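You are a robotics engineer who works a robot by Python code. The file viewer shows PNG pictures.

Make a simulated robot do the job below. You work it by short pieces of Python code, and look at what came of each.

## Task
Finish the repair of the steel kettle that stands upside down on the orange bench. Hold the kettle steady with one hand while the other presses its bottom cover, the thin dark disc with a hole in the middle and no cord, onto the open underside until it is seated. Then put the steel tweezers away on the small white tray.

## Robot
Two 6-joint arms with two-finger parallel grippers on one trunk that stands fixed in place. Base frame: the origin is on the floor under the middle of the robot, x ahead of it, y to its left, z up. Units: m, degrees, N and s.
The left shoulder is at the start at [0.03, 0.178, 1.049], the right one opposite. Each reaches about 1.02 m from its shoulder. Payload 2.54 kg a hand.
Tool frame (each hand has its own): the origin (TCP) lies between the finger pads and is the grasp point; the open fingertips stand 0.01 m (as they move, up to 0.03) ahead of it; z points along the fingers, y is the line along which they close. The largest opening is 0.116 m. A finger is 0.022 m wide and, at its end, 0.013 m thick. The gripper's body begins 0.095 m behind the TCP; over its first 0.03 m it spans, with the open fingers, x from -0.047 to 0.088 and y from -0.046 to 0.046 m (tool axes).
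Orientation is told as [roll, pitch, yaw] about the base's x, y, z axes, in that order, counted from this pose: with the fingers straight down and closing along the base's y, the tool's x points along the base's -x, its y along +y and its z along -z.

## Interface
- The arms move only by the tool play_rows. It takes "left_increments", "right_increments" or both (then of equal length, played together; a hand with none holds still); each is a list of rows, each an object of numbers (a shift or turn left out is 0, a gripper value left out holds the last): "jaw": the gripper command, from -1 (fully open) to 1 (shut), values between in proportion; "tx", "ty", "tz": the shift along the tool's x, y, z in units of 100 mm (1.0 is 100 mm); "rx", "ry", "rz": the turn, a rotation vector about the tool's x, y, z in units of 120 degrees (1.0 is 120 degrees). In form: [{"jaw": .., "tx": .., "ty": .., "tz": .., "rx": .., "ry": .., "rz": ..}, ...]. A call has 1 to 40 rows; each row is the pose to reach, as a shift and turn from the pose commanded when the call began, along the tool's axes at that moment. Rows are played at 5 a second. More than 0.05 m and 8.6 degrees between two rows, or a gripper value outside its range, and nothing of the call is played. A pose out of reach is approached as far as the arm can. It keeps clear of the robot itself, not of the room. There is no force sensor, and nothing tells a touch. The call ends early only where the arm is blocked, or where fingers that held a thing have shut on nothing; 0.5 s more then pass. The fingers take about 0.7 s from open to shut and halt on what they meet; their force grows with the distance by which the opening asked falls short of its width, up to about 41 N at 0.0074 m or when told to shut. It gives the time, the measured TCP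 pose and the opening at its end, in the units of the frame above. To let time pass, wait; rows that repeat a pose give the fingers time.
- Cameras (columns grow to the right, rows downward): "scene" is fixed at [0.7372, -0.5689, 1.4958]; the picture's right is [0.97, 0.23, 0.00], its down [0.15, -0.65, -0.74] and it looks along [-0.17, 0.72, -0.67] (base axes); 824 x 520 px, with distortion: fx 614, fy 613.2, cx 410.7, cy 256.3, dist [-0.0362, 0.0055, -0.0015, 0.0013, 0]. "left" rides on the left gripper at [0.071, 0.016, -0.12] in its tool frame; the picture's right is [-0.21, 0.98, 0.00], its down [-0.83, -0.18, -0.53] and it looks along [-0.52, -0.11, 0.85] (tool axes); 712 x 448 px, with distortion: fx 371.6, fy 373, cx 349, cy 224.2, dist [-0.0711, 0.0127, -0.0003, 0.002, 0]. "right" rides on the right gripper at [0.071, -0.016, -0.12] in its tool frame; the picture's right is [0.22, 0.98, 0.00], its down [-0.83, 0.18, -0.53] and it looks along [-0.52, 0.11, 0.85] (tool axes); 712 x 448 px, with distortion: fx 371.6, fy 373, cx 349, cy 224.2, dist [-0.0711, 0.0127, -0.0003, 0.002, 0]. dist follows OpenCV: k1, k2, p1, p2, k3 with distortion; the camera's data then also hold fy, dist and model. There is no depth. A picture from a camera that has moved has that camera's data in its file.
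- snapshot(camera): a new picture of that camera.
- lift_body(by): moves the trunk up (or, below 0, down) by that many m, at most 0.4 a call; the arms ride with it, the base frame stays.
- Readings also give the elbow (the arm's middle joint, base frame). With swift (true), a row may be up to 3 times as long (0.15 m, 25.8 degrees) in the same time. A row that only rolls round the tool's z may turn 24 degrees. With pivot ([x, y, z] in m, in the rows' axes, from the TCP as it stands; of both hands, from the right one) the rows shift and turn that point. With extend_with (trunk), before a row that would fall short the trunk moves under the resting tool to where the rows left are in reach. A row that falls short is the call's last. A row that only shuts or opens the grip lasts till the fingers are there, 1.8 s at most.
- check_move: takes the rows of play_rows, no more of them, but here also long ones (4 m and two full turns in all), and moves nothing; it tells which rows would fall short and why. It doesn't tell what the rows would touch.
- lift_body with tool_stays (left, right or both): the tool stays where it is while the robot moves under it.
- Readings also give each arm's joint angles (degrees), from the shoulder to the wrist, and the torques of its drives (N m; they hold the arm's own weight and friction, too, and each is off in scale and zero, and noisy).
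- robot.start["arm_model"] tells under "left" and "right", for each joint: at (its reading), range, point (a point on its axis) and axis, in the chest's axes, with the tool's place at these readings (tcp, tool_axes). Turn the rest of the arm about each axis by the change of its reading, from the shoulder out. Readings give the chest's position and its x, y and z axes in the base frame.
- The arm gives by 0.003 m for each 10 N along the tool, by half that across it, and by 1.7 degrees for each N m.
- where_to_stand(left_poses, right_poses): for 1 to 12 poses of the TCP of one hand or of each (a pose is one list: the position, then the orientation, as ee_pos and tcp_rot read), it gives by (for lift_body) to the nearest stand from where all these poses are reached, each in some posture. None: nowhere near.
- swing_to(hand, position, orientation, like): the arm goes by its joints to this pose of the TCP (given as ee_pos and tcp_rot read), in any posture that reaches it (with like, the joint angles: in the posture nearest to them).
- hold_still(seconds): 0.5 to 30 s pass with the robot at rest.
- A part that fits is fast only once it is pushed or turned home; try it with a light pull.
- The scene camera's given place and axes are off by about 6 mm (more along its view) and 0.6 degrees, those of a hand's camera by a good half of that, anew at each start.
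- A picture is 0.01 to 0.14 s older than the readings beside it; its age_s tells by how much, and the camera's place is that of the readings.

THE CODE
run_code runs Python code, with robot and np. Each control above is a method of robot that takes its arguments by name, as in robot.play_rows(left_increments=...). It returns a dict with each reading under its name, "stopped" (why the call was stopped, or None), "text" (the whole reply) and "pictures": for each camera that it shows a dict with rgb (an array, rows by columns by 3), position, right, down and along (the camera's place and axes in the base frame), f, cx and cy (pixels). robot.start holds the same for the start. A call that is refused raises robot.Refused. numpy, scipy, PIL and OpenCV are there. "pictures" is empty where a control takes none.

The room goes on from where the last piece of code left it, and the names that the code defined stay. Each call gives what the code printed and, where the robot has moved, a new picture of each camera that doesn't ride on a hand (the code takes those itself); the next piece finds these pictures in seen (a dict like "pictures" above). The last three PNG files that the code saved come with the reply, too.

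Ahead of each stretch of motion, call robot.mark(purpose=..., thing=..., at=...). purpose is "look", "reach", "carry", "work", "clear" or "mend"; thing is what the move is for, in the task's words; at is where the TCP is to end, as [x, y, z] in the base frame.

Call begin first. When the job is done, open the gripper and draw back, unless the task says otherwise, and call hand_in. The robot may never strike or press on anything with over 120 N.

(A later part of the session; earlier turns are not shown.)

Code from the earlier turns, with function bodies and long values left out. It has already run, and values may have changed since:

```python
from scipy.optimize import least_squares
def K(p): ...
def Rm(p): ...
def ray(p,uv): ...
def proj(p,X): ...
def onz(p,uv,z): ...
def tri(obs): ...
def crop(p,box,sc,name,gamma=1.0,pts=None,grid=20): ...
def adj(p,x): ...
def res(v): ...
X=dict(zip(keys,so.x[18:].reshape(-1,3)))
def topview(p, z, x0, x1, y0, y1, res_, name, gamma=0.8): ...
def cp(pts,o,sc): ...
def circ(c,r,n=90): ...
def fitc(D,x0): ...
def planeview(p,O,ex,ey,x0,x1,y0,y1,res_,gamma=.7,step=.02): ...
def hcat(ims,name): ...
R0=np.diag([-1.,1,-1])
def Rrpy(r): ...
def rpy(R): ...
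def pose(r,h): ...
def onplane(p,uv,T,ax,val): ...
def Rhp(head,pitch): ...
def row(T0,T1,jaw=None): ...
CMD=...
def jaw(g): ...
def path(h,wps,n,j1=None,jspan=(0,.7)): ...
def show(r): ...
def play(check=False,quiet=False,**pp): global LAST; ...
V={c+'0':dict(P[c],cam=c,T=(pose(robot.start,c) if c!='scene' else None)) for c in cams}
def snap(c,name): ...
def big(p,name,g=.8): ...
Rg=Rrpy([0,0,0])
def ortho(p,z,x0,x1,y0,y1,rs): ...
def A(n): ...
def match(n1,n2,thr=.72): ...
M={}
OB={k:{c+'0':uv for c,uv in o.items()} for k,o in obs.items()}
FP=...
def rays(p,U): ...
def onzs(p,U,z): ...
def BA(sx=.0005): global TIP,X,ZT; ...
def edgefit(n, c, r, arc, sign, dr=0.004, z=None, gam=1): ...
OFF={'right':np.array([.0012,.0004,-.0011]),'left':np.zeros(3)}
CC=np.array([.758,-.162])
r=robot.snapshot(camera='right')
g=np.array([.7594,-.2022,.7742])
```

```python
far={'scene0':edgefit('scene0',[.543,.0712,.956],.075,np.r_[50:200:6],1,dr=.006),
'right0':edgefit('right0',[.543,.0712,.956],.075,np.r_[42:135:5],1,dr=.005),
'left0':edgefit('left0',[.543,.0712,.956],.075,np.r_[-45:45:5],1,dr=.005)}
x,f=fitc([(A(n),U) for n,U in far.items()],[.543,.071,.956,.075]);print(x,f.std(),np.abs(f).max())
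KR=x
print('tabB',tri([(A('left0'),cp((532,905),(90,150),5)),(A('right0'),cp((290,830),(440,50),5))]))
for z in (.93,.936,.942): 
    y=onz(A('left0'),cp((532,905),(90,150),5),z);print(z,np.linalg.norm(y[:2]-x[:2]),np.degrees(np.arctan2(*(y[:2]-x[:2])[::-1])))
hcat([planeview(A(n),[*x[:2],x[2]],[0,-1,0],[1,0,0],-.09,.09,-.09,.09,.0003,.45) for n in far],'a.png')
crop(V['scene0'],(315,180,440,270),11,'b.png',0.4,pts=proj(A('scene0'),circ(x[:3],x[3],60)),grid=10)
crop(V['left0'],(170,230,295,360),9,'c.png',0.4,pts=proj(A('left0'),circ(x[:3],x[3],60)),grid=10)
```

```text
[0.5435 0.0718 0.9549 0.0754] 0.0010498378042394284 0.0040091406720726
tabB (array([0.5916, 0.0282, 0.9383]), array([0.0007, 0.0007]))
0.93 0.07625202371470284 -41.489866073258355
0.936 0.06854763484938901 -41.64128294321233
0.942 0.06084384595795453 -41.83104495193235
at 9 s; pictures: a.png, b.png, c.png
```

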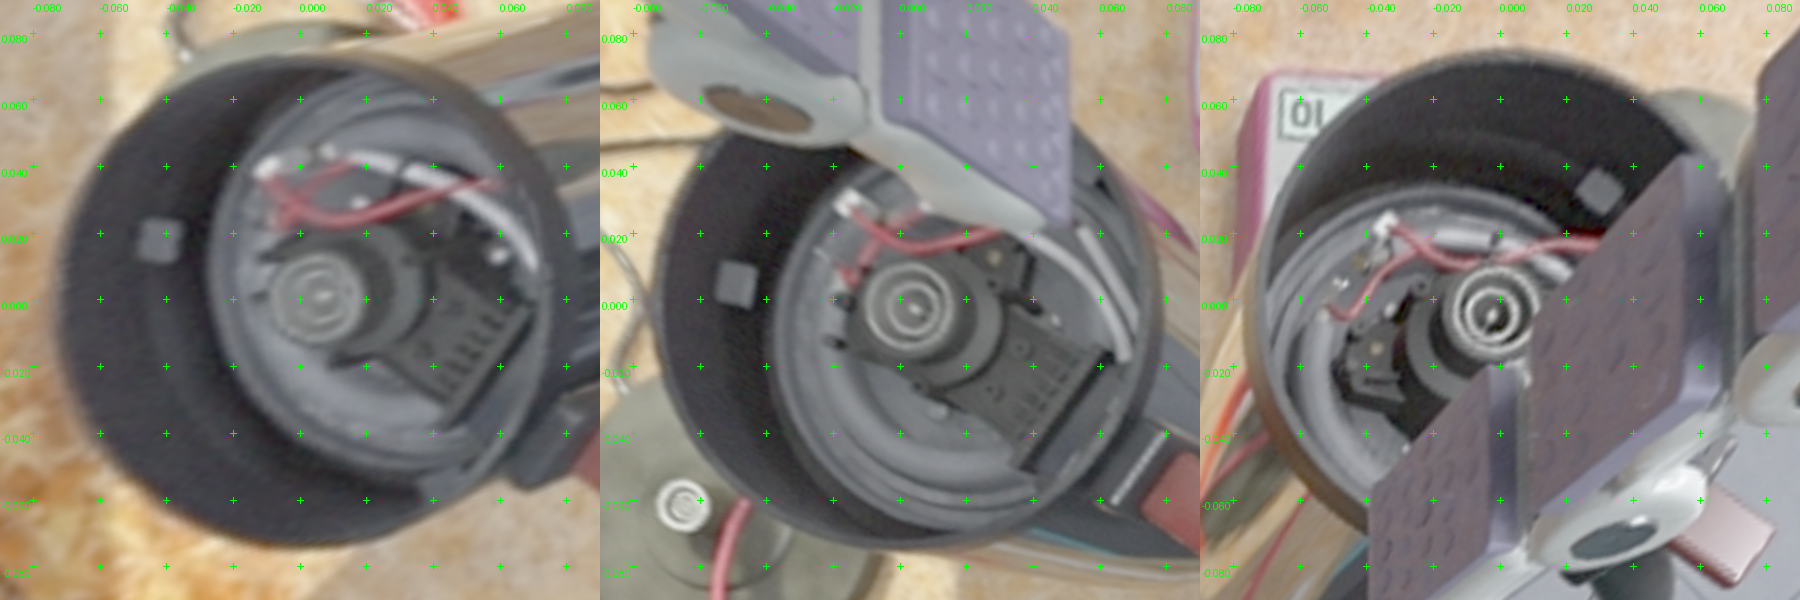

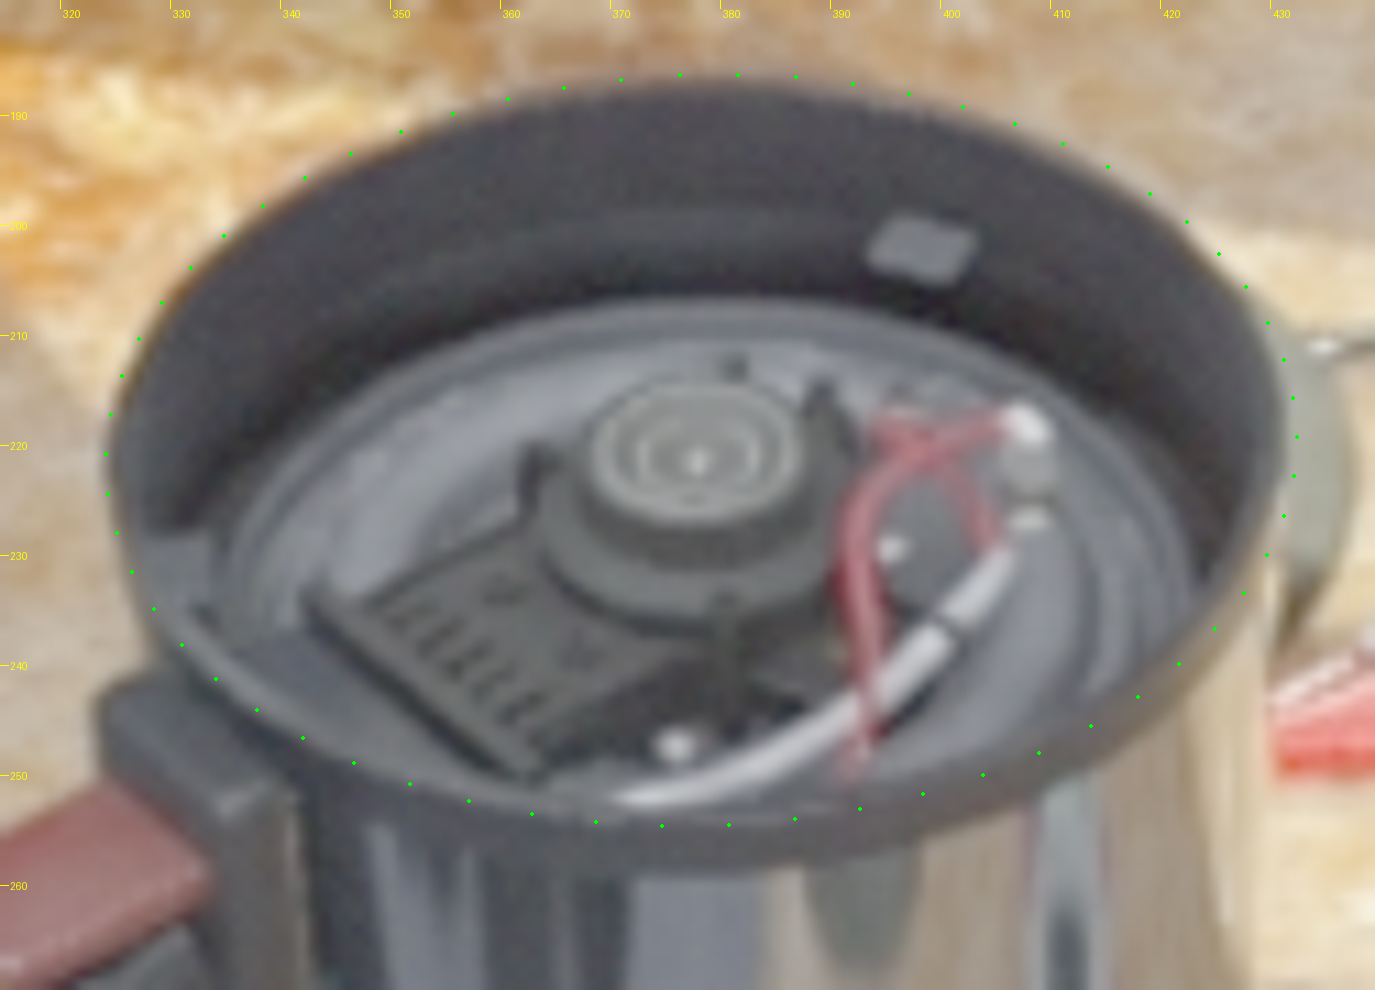

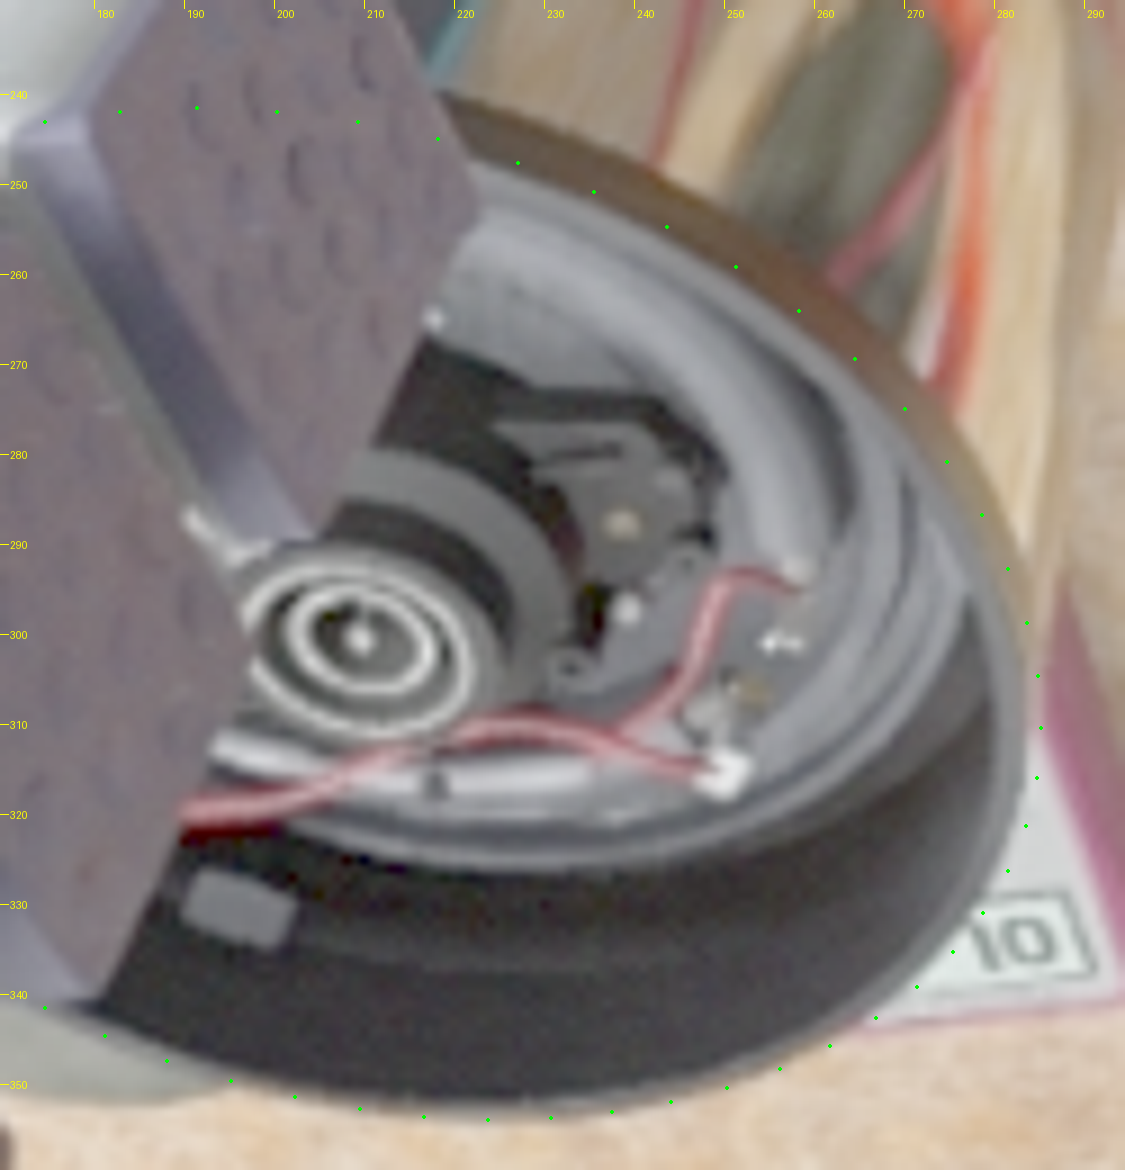

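```python
KC=np.array([.5432,.0714])
a=tri([(A('scene0'),cp((130,545),(285,170),6)),(A('right0'),cp((350,226),(440,50),5)),(A('left0'),cp((55,492),(90,150),5))])
b=tri([(A('scene0'),cp((187,595),(285,170),6)),(A('right0'),cp((247,298),(440,50),5)),(A('left0'),cp((48,570),(90,150),5))])
v=((a[0]+b[0])/2)[:2]-KC;HA=np.arctan2(v[1],v[0]);er=np.array([np.cos(HA),np.sin(HA),0]);print('HA',np.degrees(HA))
T=pose(V['right4']['rd'],'right')
now={'d1':(537.5,100.8),'d3':(328.3,199.3),'s1':(473.3,156.3),'s3':(396.3,212)}
Yt=np.array([onplane(A('right4'),uv,T,2,.7782-X[k][2]) for k,uv in now.items()]);Yw=np.array([X[k]-[*CC,0] for k in now])@R0
def f(v):
    c,s=np.cos(v[2]),np.sin(v[2]);return (Yw[:,:2]@np.array([[c,s],[-s,c]])+v[:2]-Yt[:,:2]).ravel()
s=least_squares(f,[0,.04,0]);print('cover in tool',s.x,s.fun);CT=s.x[:2]
def ik(h,p,R,cz=1.048):
    S=np.array([.031,.178 if h=='left' else -.178,cz]);W=np.array(p)-.245*R[:,2];d=W-S;r=np.hypot(*d[:2]);u=np.r_[d[:2]/r,0]
    L=np.hypot(r-.1,d[2]);j2=np.arctan2(r-.1,d[2])-np.arccos(np.clip((.3535**2+L*L-.3264**2)/(2*.3535*L),-1,1))
    E=S+.3535*(np.sin(j2)*u+[0,0,np.cos(j2)]);F=W-.1*u;j4=np.arctan2((F-E)@u,(F-E)[2])
    return [S,E,F,W,np.array(p)-.095*R[:,2],np.array(p)],np.degrees([np.arctan2(u[1],u[0]),j2,j4,np.arccos(u@R[:,2])]),L
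def samp(pts):return np.concatenate([np.linspace(a,b,12) for a,b in zip(pts[:-1],pts[1:])])
def clear(TL,TR):
    a=np.r_[samp(ik('left',*TL)[0]),[TL[0]+TL[1]@[.07,.016,-.13]]];b=np.r_[samp(ik('right',*TR)[0]),[TR[0]+TR[1]@[.07,-.016,-.13]]]
    D=np.linalg.norm(a[:,None]-b,axis=2);i,j=np.unravel_index(D.argmin(),D.shape);return round(D.min(),3),int(i//12),int(j//12)
HP=np.array([*KC,.862])+.1195*er;print(HP)
for hd in(10,20,30,40):
    for pt in (40,45,50):
        R=Rhp(hd,pt);p=HP-.014*R[:,2];print(hd,pt,ik('left',p,R)[1].round(),ik('left',p-.06*R[:,2],R)[1].round(),clear((p,R),(np.array([.543,.03,.985]),Rg)),clear((p-.06*R[:,2],R),(np.array([.543,.071,.975]),Rg)))
hp=[np.array([*KC,z])+r*er for r,z in[(.123,.848),(.1195,.862),(.112,.89),(.115,.8)]]
crop(V['right0'],(440,50,560,150),8,'b.png',0.6,pts=proj(A('right0'),hp))
```

```text
HA -125.51697904380143
cover in tool [-0.0017  0.0409  0.0025] [ 0.0002  0.0003 -0.0003 -0.0003  0.0001  0.0002 -0.0001 -0.0001]
[ 0.4738 -0.0259  0.862 ]
10 40 [-44.  31. 170.  63.] [-51.  20. 163.  68.] (np.float64(0.151), 4, 4) (np.float64(0.176), 1, 0)
10 45 [-42.  28. 165.  64.] [-48.  16. 157.  68.] (np.float64(0.148), 4, 4) (np.float64(0.172), 4, 4)
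10 50 [-40.  25. 160.  66.] [-45.  13. 151.  68.] (np.float64(0.145), 4, 4) (np.float64(0.166), 4, 4)
20 40 [-47.  33. 166.  72.] [-53.  24. 159.  77.] (np.float64(0.146), 1, 1) (np.float64(0.15), 1, 0)
20 45 [-45.  30. 161.  72.] [-51.  20. 154.  76.] (np.float64(0.149), 4, 4) (np.float64(0.157), 1, 0)
20 50 [-42.  27. 158.  73.] [-48.  17. 149.  76.] (np.float64(0.146), 4, 4) (np.float64(0.162), 1, 0)
30 40 [-48.  35. 161.  81.] [-55.  27. 155.  86.] (np.float64(0.133), 1, 1) (np.float64(0.127), 1, 0)
30 45 [-46.  32. 158.  80.] [-52.  24. 151.  84.] (np.float64(0.141), 1, 1) (np.float64(0.136), 1, 0)
30 50 [-44.  30. 155.  80.] [-49.  21. 147.  83.] (np.float64(0.146), 1, 1) (np.float64(0.143), 1, 0)
40 40 [-49.  37. 157.  89.] [-55.  31. 151.  94.] (np.float64(0.121), 1, 1) (np.float64(0.111), 1, 0)
40 45 [-47.  34. 154.  88.] [-52.  28. 147.  92.] (np.float64(0.128), 1, 1) (np.float64(0.119), 1, 0)
40 50 [-45.  32. 152.  87.] [-50.  25. 144.  90.] (np.float64(0.133), 1, 1) (np.float64(0.122), 1, 1)
at 9 s; pictures: b.png
```

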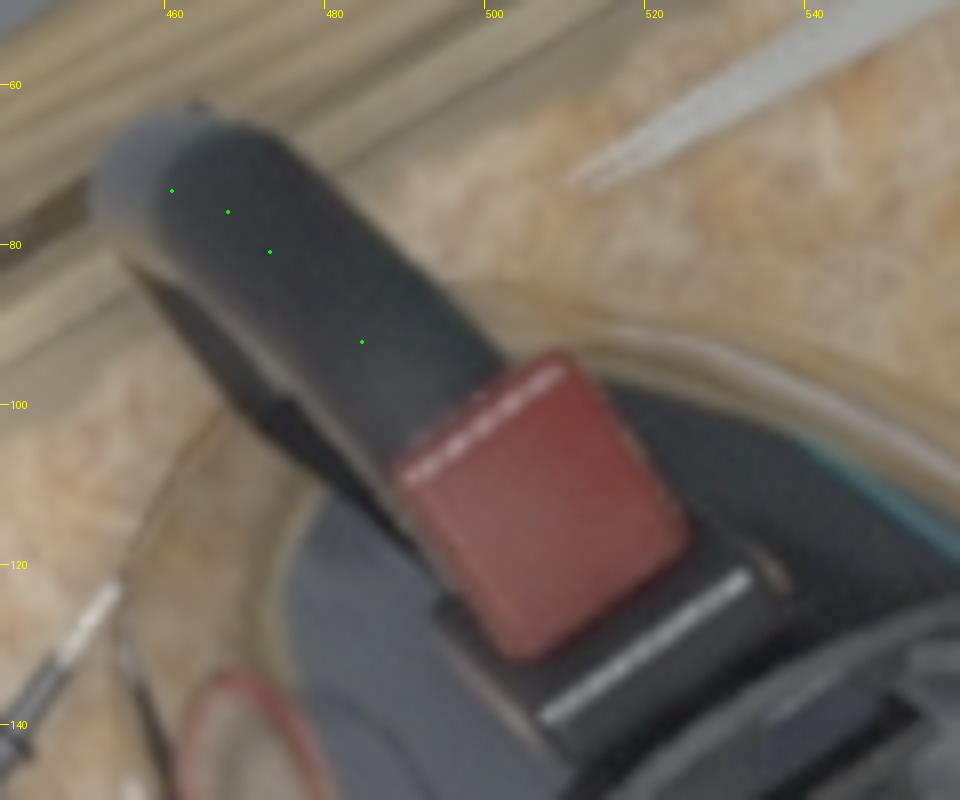

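```python
HP=np.array([*KC,.853])+.122*er
RH=Rhp(20,49);pH=HP-.016*RH[:,2];preH=pH-.05*RH[:,2]
place=np.array([*(KC-(Rg@[*CT,0])[:2]),1.015]);print(place,pH,preH)
pr=path('right',[([.735,-.17,.93],Rg),([.665,-.09,1.02],Rg),([.585,-.005,1.035],Rg),(place,Rg)],20)
pl=path('left',[([.392,.12,1.04],Rhp(8,74)),([.398,-.01,.955],Rhp(18,54)),(preH,RH)],20,jaw(.052))
def kclear(p,R,g):
    pts=np.array([p+R@[a*.013,b*y,z] for a in(1,-1) for b in (1,-1) for y in (g/2,g/2+.015) for z in(.028,0,-.04)]+[p+R@[a,b*.046,z] for a in(-.05,.09) for b in(1,-1) for z in(-.095,-.14)])
    lever=np.array([*KC,.938])+.108*er
    return np.hypot(np.maximum(np.linalg.norm(pts[:,:2]-KC,axis=1)-.076,0),np.maximum(pts[:,2]-.956,0)).min().round(3),np.linalg.norm(pts-lever,axis=1).min().round(3)
for a,b in zip(pl,pr):
    ia,ib=ik('left',*a[:2]),ik('right',*b[:2])
    print(a[0].round(3),ia[1].round(),b[0].round(3),clear(a[:2],b[:2]),'elb %.3f'%np.linalg.norm(ia[0][1]-ib[0][1]),*kclear(a[0],a[1],(1-a[2])*.058))
print(kclear(pH,RH,.052))
play(check=True,left=pl,right=pr)
```

```text
[0.5415 0.0305 1.015 ] [ 0.4625 -0.0315  0.8651] [ 0.4316 -0.0427  0.9028]
[0.387 0.245 1.1  ] [ 11. -10.  99.  90.] [ 0.758 -0.201  0.824] (np.float64(0.356), 0, 0) elb 0.562 0.153 0.247
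[0.387 0.236 1.097] [  9. -11.  99.  89.] [ 0.757 -0.199  0.835] (np.float64(0.356), 0, 0) elb 0.561 0.148 0.24
[0.388 0.222 1.091] [  7. -12. 100.  87.] [ 0.754 -0.196  0.854] (np.float64(0.356), 0, 0) elb 0.558 0.138 0.227
[0.389 0.202 1.082] [  4. -14. 102.  85.] [ 0.75  -0.189  0.879] (np.float64(0.356), 0, 0) elb 0.555 0.125 0.208
[0.389 0.18  1.071] [ -0. -15. 103.  82.] [ 0.743 -0.18   0.905] (np.float64(0.356), 0, 0) elb 0.551 0.111 0.187
[0.39  0.158 1.06 ] [ -4. -17. 105.  79.] [ 0.735 -0.17   0.929] (np.float64(0.329), 3, 1) elb 0.546 0.097 0.167
[0.391 0.137 1.049] [ -9. -17. 108.  77.] [ 0.725 -0.158  0.952] (np.float64(0.299), 3, 1) elb 0.539 0.085 0.146
[0.392 0.115 1.037] [-14. -17. 110.  75.] [ 0.712 -0.143  0.975] (np.float64(0.268), 2, 1) elb 0.527 0.075 0.126
[0.393 0.093 1.025] [-19. -17. 114.  73.] [ 0.696 -0.125  0.996] (np.float64(0.237), 2, 1) elb 0.512 0.067 0.107
[0.394 0.071 1.013] [-25. -15. 118.  72.] [ 0.68  -0.106  1.012] (np.float64(0.209), 2, 1) elb 0.491 0.06 0.088
[0.394 0.048 1.   ] [-31. -12. 122.  71.] [ 0.663 -0.087  1.021] (np.float64(0.188), 2, 1) elb 0.465 0.057 0.071
[0.395 0.027 0.987] [-37.  -9. 128.  72.] [ 0.645 -0.067  1.026] (np.float64(0.176), 2, 1) elb 0.431 0.057 0.058
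[0.396 0.008 0.972] [-41.  -4. 133.  73.] [ 0.625 -0.045  1.031] (np.float64(0.176), 2, 1) elb 0.390 0.057 0.051
[ 0.398 -0.008  0.957] [-45.   2. 139.  75.] [ 0.604 -0.024  1.034] (np.float64(0.178), 2, 0) elb 0.347 0.06 0.05
[ 0.403 -0.021  0.942] [-47.   7. 144.  75.] [ 0.585 -0.005  1.035] (np.float64(0.182), 2, 0) elb 0.306 0.059 0.049
[ 0.411 -0.029  0.928] [-48.  12. 147.  76.] [0.57  0.008 1.032] (np.float64(0.187), 1, 0) elb 0.271 0.054 0.05
[ 0.42  -0.036  0.917] [-48.  16. 150.  76.] [0.558 0.018 1.025] (np.float64(0.183), 4, 4) elb 0.245 0.049 0.054
[ 0.427 -0.04   0.909] [-48.  19. 152.  76.] [0.549 0.025 1.02 ] (np.float64(0.177), 4, 4) elb 0.228 0.046 0.056
[ 0.43  -0.042  0.904] [-48.  20. 153.  76.] [0.543 0.029 1.016] (np.float64(0.174), 4, 4) elb 0.218 0.044 0.056
[ 0.432 -0.043  0.903] [-48.  21. 153.  76.] [0.542 0.031 1.015] (np.float64(0.173), 4, 4) elb 0.215 0.043 0.055
(np.float64(0.012), np.float64(0.055))
every row is in reach
at 9 s; pictures: scene
```

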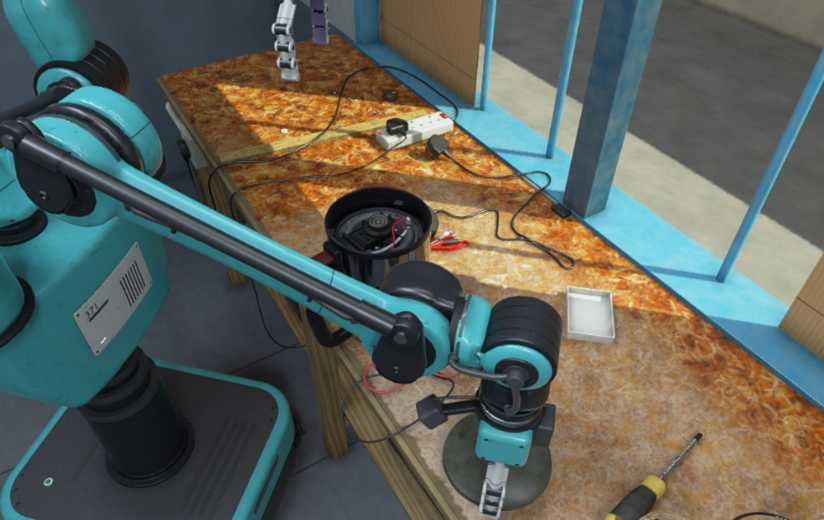

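```python
pl=path('left',[([.392,.12,1.04],Rhp(8,74)),([.398,-.01,.955],Rhp(18,54)),(preH,RH)],22,jaw(.052))
robot.mark(purpose='carry',thing='bottom cover',at=[float(place[0]),float(place[1]),.985])
play(left=pl,right=pr+[pr[-1]]*2)
big(snap('right','right5'),'a.png',.6);snap('scene','scene5');p=snap('left','left5')
hp=[np.array([*KC,z])+r*er for r,z in[(.123,.848),(.122,.853),(.112,.89),(.115,.8)]]
crop(p,(0,0,712,448),2,'b.png',.6,pts=proj(A('left5'),hp),grid=50)
```

```text
t 14.1 stopped None chest [0.002, 0.0004, 1.0477]
left [0.4312, -0.0419, 0.9038] [0.3, -41.0, 19.6] gap 0.0537 cmd [ 0.4316 -0.0427  0.9028] 
   q [-48.1, 20.3, 0.0, 153.0, -39.0, 75.8, 72.8] tau [0.86, -13.74, 1.1, -7.59, -1.13, -0.33, -0.25]
right [0.5388, 0.0299, 1.0156] [0.0, 0.1, 0.0] gap 0.0548 cmd [0.5415 0.0305 1.015 ] 
   q [-22.4, 23.4, 0.0, 109.8, -0.1, 89.9, 22.3] tau [-0.69, -25.16, 1.12, -12.74, 0.04, -0.08, 0.04]
at 14 s; pictures: scene, a.png, b.png
```

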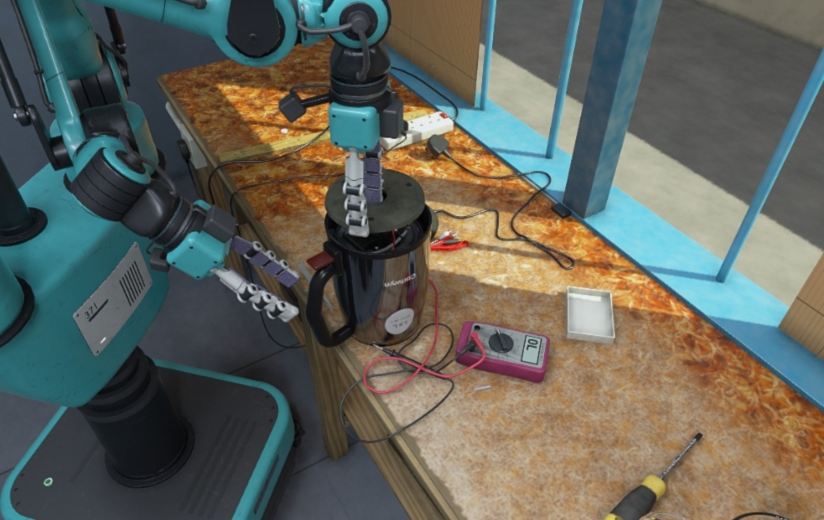

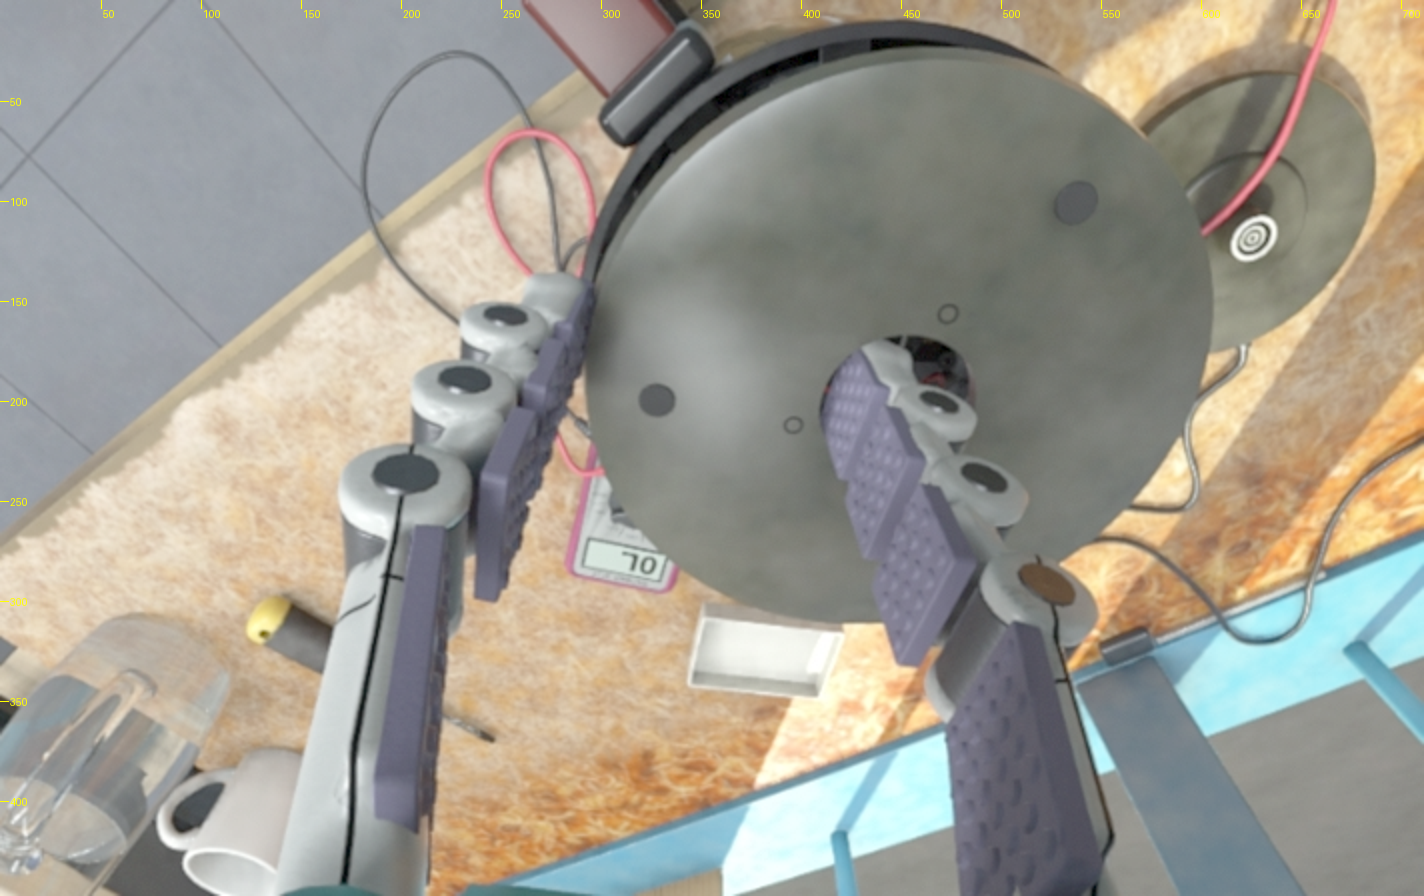

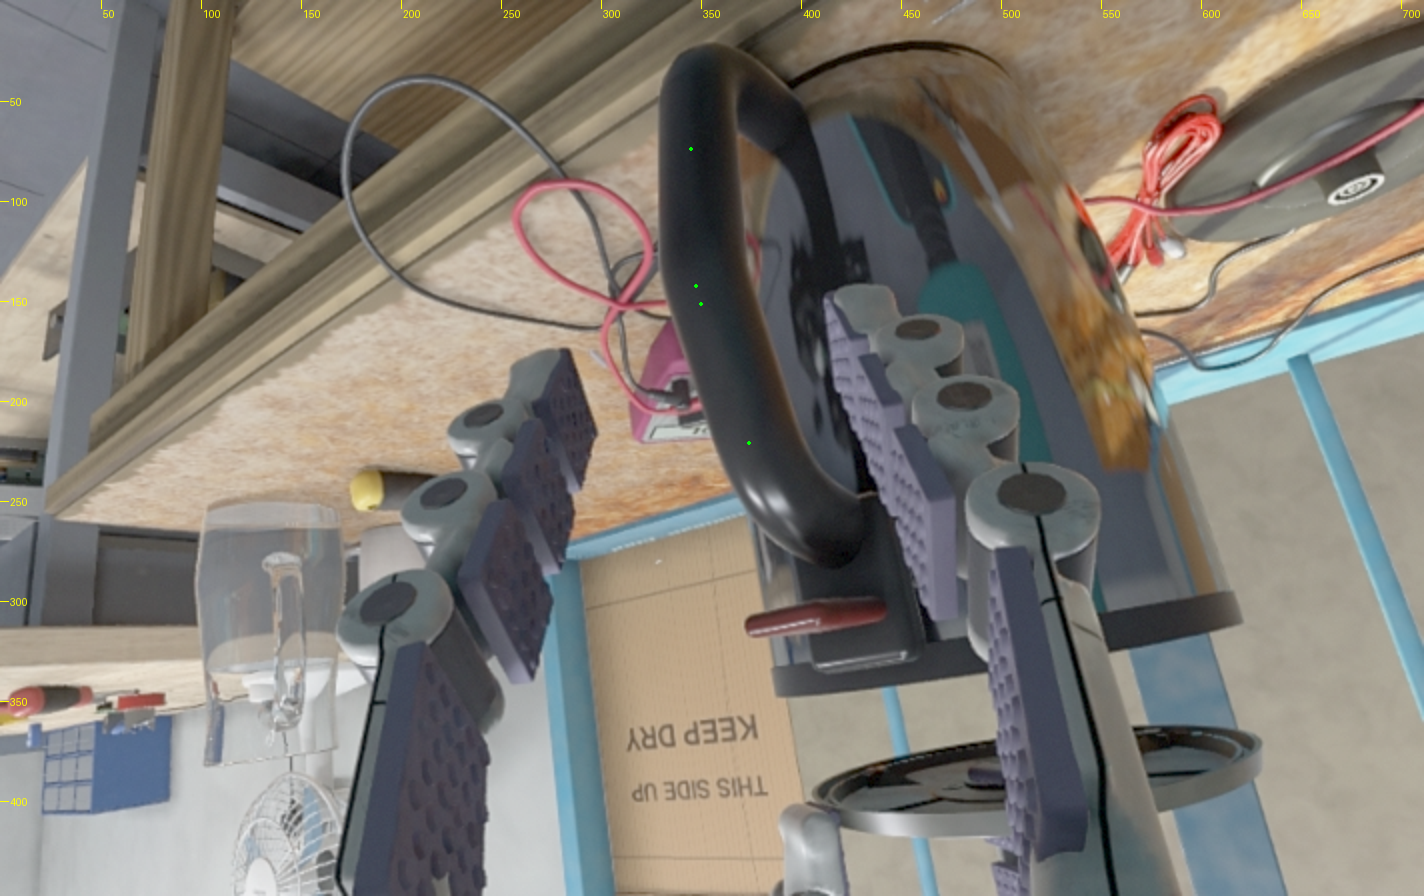

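```python
for pr_ in [('scene0','right5'),('right0','right5'),('scene0','left5'),('left0','left5')]:
    M[pr_]=match(*pr_);print(pr_,len(M[pr_]))
OB['baseconn']['right5']=(626.5,118.5);OB['baseconn']['left5']=(677.5,93.5)
OB['lv1']={'scene0':cp((130,545),(285,170),6),'right0':cp((350,226),(440,50),5),'left0':cp((55,492),(90,150),5)}
OB['lv2']={'scene0':cp((187,595),(285,170),6),'right0':cp((247,298),(440,50),5),'left0':cp((48,570),(90,150),5)}
FP+=[('left5','left',1,1,(411.7,148.5)),('left5','left',1,-1,(285,174.5)),('left5','left',-1,-1,(298.8,216.5))]
BA();[print(k,X[k]) for k in ['conn','lv1','lv2']]
crop(V['left5'],(360,270,650,440),5,'a.png',.7,pts=proj(A('left5'),circ([*X['conn'][:2],.9555],.0748,60)),grid=10)
crop(V['left5'],(270,60,450,290),5,'b.png',.5,pts=proj(A('left5'),hp),grid=10)
crop(V['right5'],(280,0,590,160),5,'c.png',.6,pts=proj(A('right5'),circ([*X['conn'][:2],.9555],.0748,60)),grid=10)
```

```text
('scene0', 'right5') 122
('right0', 'right5') 214
('scene0', 'left5') 5
('left0', 'left5') 6
cost 403.338682034151 
 [[ 0.0024  0.0006  0.0025  0.008  -0.0014  0.0047]
 [-0.0036 -0.0017  0.006   0.0044 -0.0062  0.0006]
 [-0.0004  0.0018  0.0055  0.0063  0.0012  0.001 ]] 
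 ['left0', 'left5', 'right0', 'right1', 'right2', 'right5'] 
 [[ 0.0001  0.0003  0.0001 -0.     -0.0014  0.0009]
 [-0.0005  0.0003  0.0001  0.0008  0.0012 -0.0006]
 [ 0.0013  0.0001  0.0001  0.0005 -0.0006  0.0005]
 [-0.0002 -0.0005 -0.0004 -0.0004  0.0001  0.0002]
 [ 0.0001  0.0001  0.0011 -0.0005  0.0004  0.0001]
 [ 0.     -0.0007 -0.0005  0.0002 -0.0003 -0.0013]] 
ZT 0.7488555459257793 w 0.010595456749604326 xo 0.00013093521890155733 yo 0.00017343500498150796 {0.054: np.float64(0.030917352945585955), 0.065: np.float64(0.0252367766632148), 0.116: np.float64(0.010398329002500246)} sd (np.float64(0.0010981166494067958), np.float64(0.00014176501192255037), np.float64(0.0004834077513630047), np.float64(0.000258405478119968), array([0.0016, 0.0014, 0.0013]))
fp res [ 0.9  0.1  0.6  2.7  0.1  0.6 -0.1  0.  -0.1 -0.   0.4 -0.5 -1.2 -1.
 -0.3 -0.5  0.2 -1.  -0.3  0.3 -1.5 -0.5 -1.5  0.3 -0.6  0.  -0.1 -0.3
 -0.   0.5  0.8  0.2  0.7 -0.2]
conn [0.543  0.0715 0.9471]
lv1 [ 0.4678 -0.0152  0.9351]
lv2 [ 0.485  -0.0281  0.9346]
at 14 s; pictures: a.png, b.png, c.png
```

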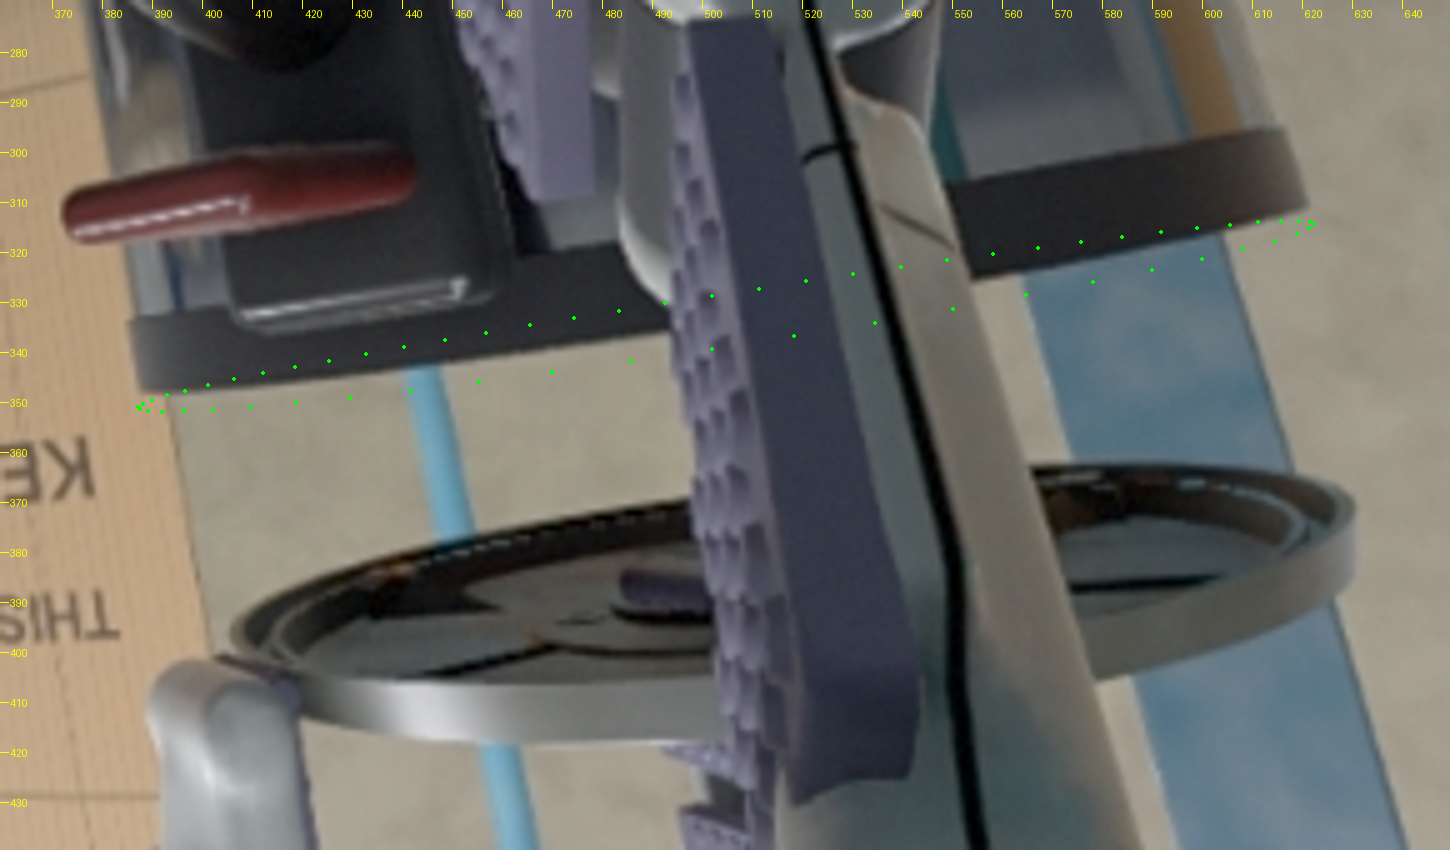

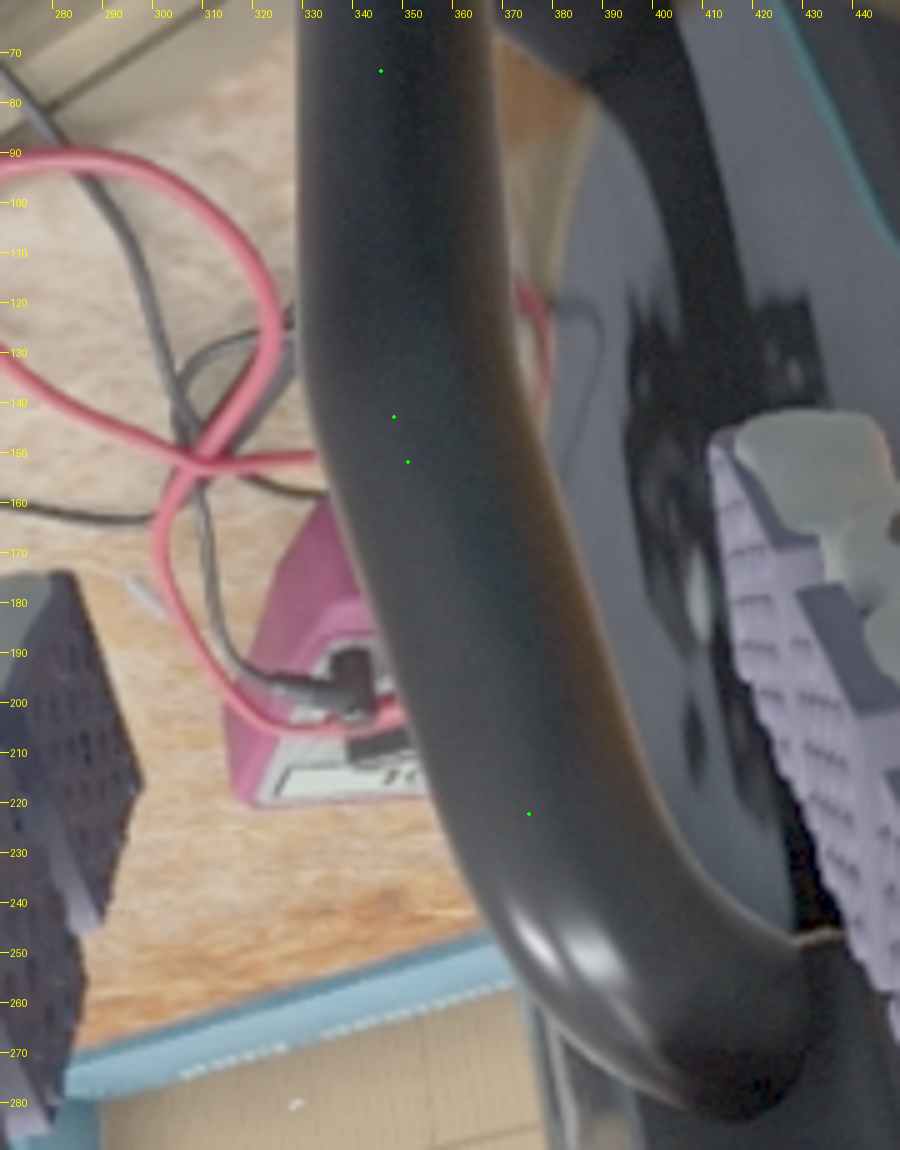

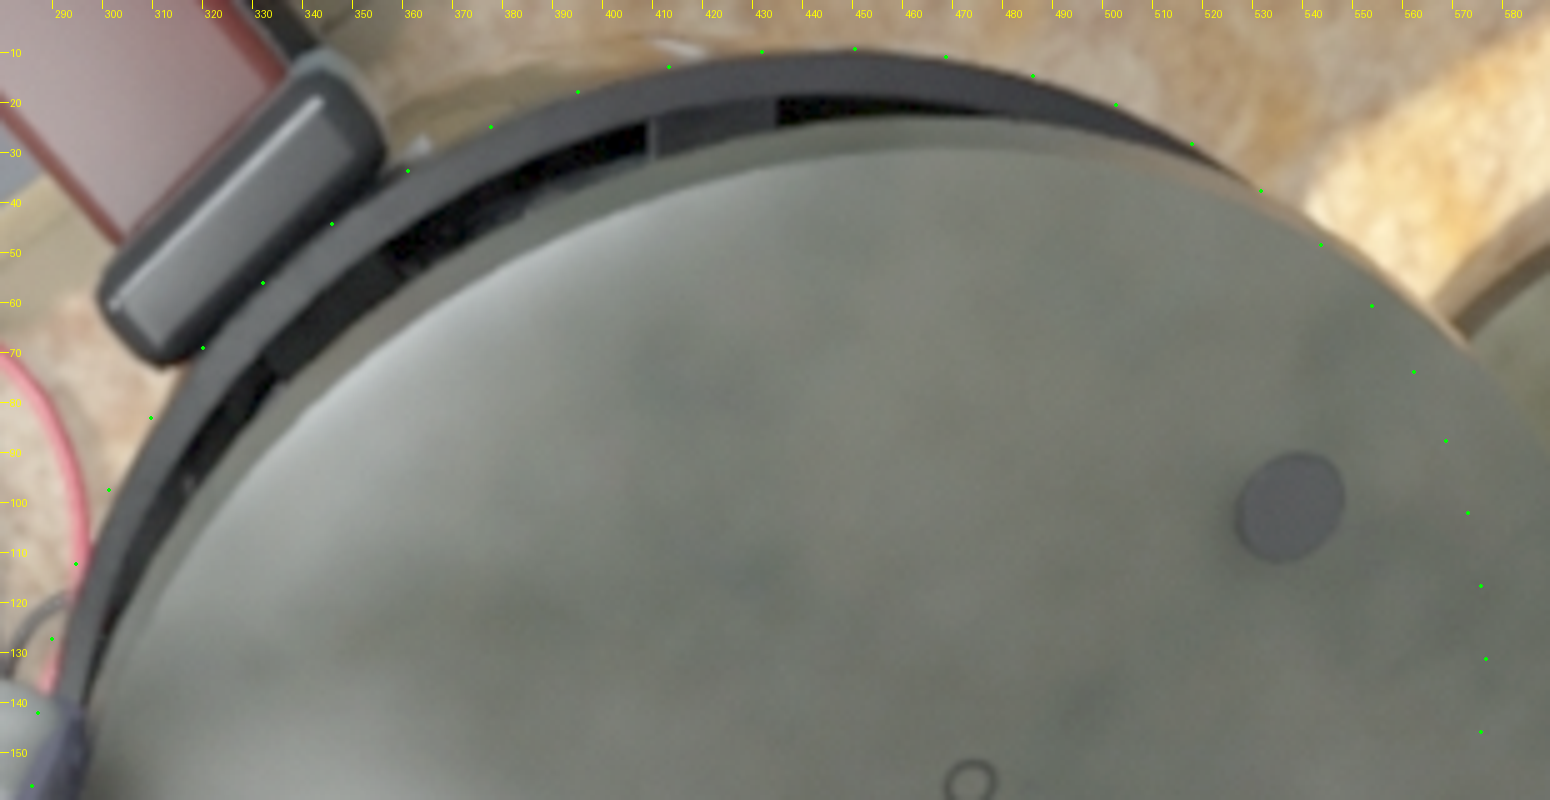

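```python
o,d=ray(A('left5'),(356,152));et=np.array([-er[1],er[0],0])
HP=o+d*((np.array([*KC,0])-o)@et)/(d@et);print(HP,(HP[:2]-KC)@er[:2])
OFF['left']=CMD['left'][0]-np.array(LAST['left_ee_pos'])
pH=HP-.017*RH[:,2]+OFF['left']
robot.mark(purpose='reach',thing='kettle (its handle)',at=pH.tolist())
play(left=path('left',[(pH,RH)],6)+[(pH,RH,jaw(.036)),(pH,RH,jaw(.024)),(pH,RH,jaw(.012))])
snap('scene','scene6');snap('right','right6');big(snap('left','left6'),'a.png',.6)
crop(V['right6'],(280,0,590,160),5,'c.png',.6,pts=proj(A('right6'),circ([*X['conn'][:2],.9555],.0748,60)),grid=10)
```

```text
[ 0.4747 -0.0246  0.8518] 0.1179306671904287
t 17.3 stopped None chest [0.002, 0.0003, 1.0477]
left [0.4641, -0.0298, 0.8638] [-0.8, -40.7, 20.3] gap 0.0248 cmd [ 0.4646 -0.0292  0.8637] 
   q [-42.8, 29.0, 0.0, 160.0, -37.4, 72.3, 69.0] tau [1.5, -14.37, 0.88, -7.36, -1.83, -0.34, -0.5]
right [0.5387, 0.0298, 1.0157] [0.0, 0.0, 0.0] gap 0.0548 cmd [0.5415 0.0305 1.015 ] 
   q [-22.4, 23.4, 0.0, 109.8, -0.1, 89.9, 22.3] tau [-0.61, -24.94, 0.92, -12.87, 0.06, -0.04, 0.01]
at 17 s; pictures: scene, a.png, c.png
```

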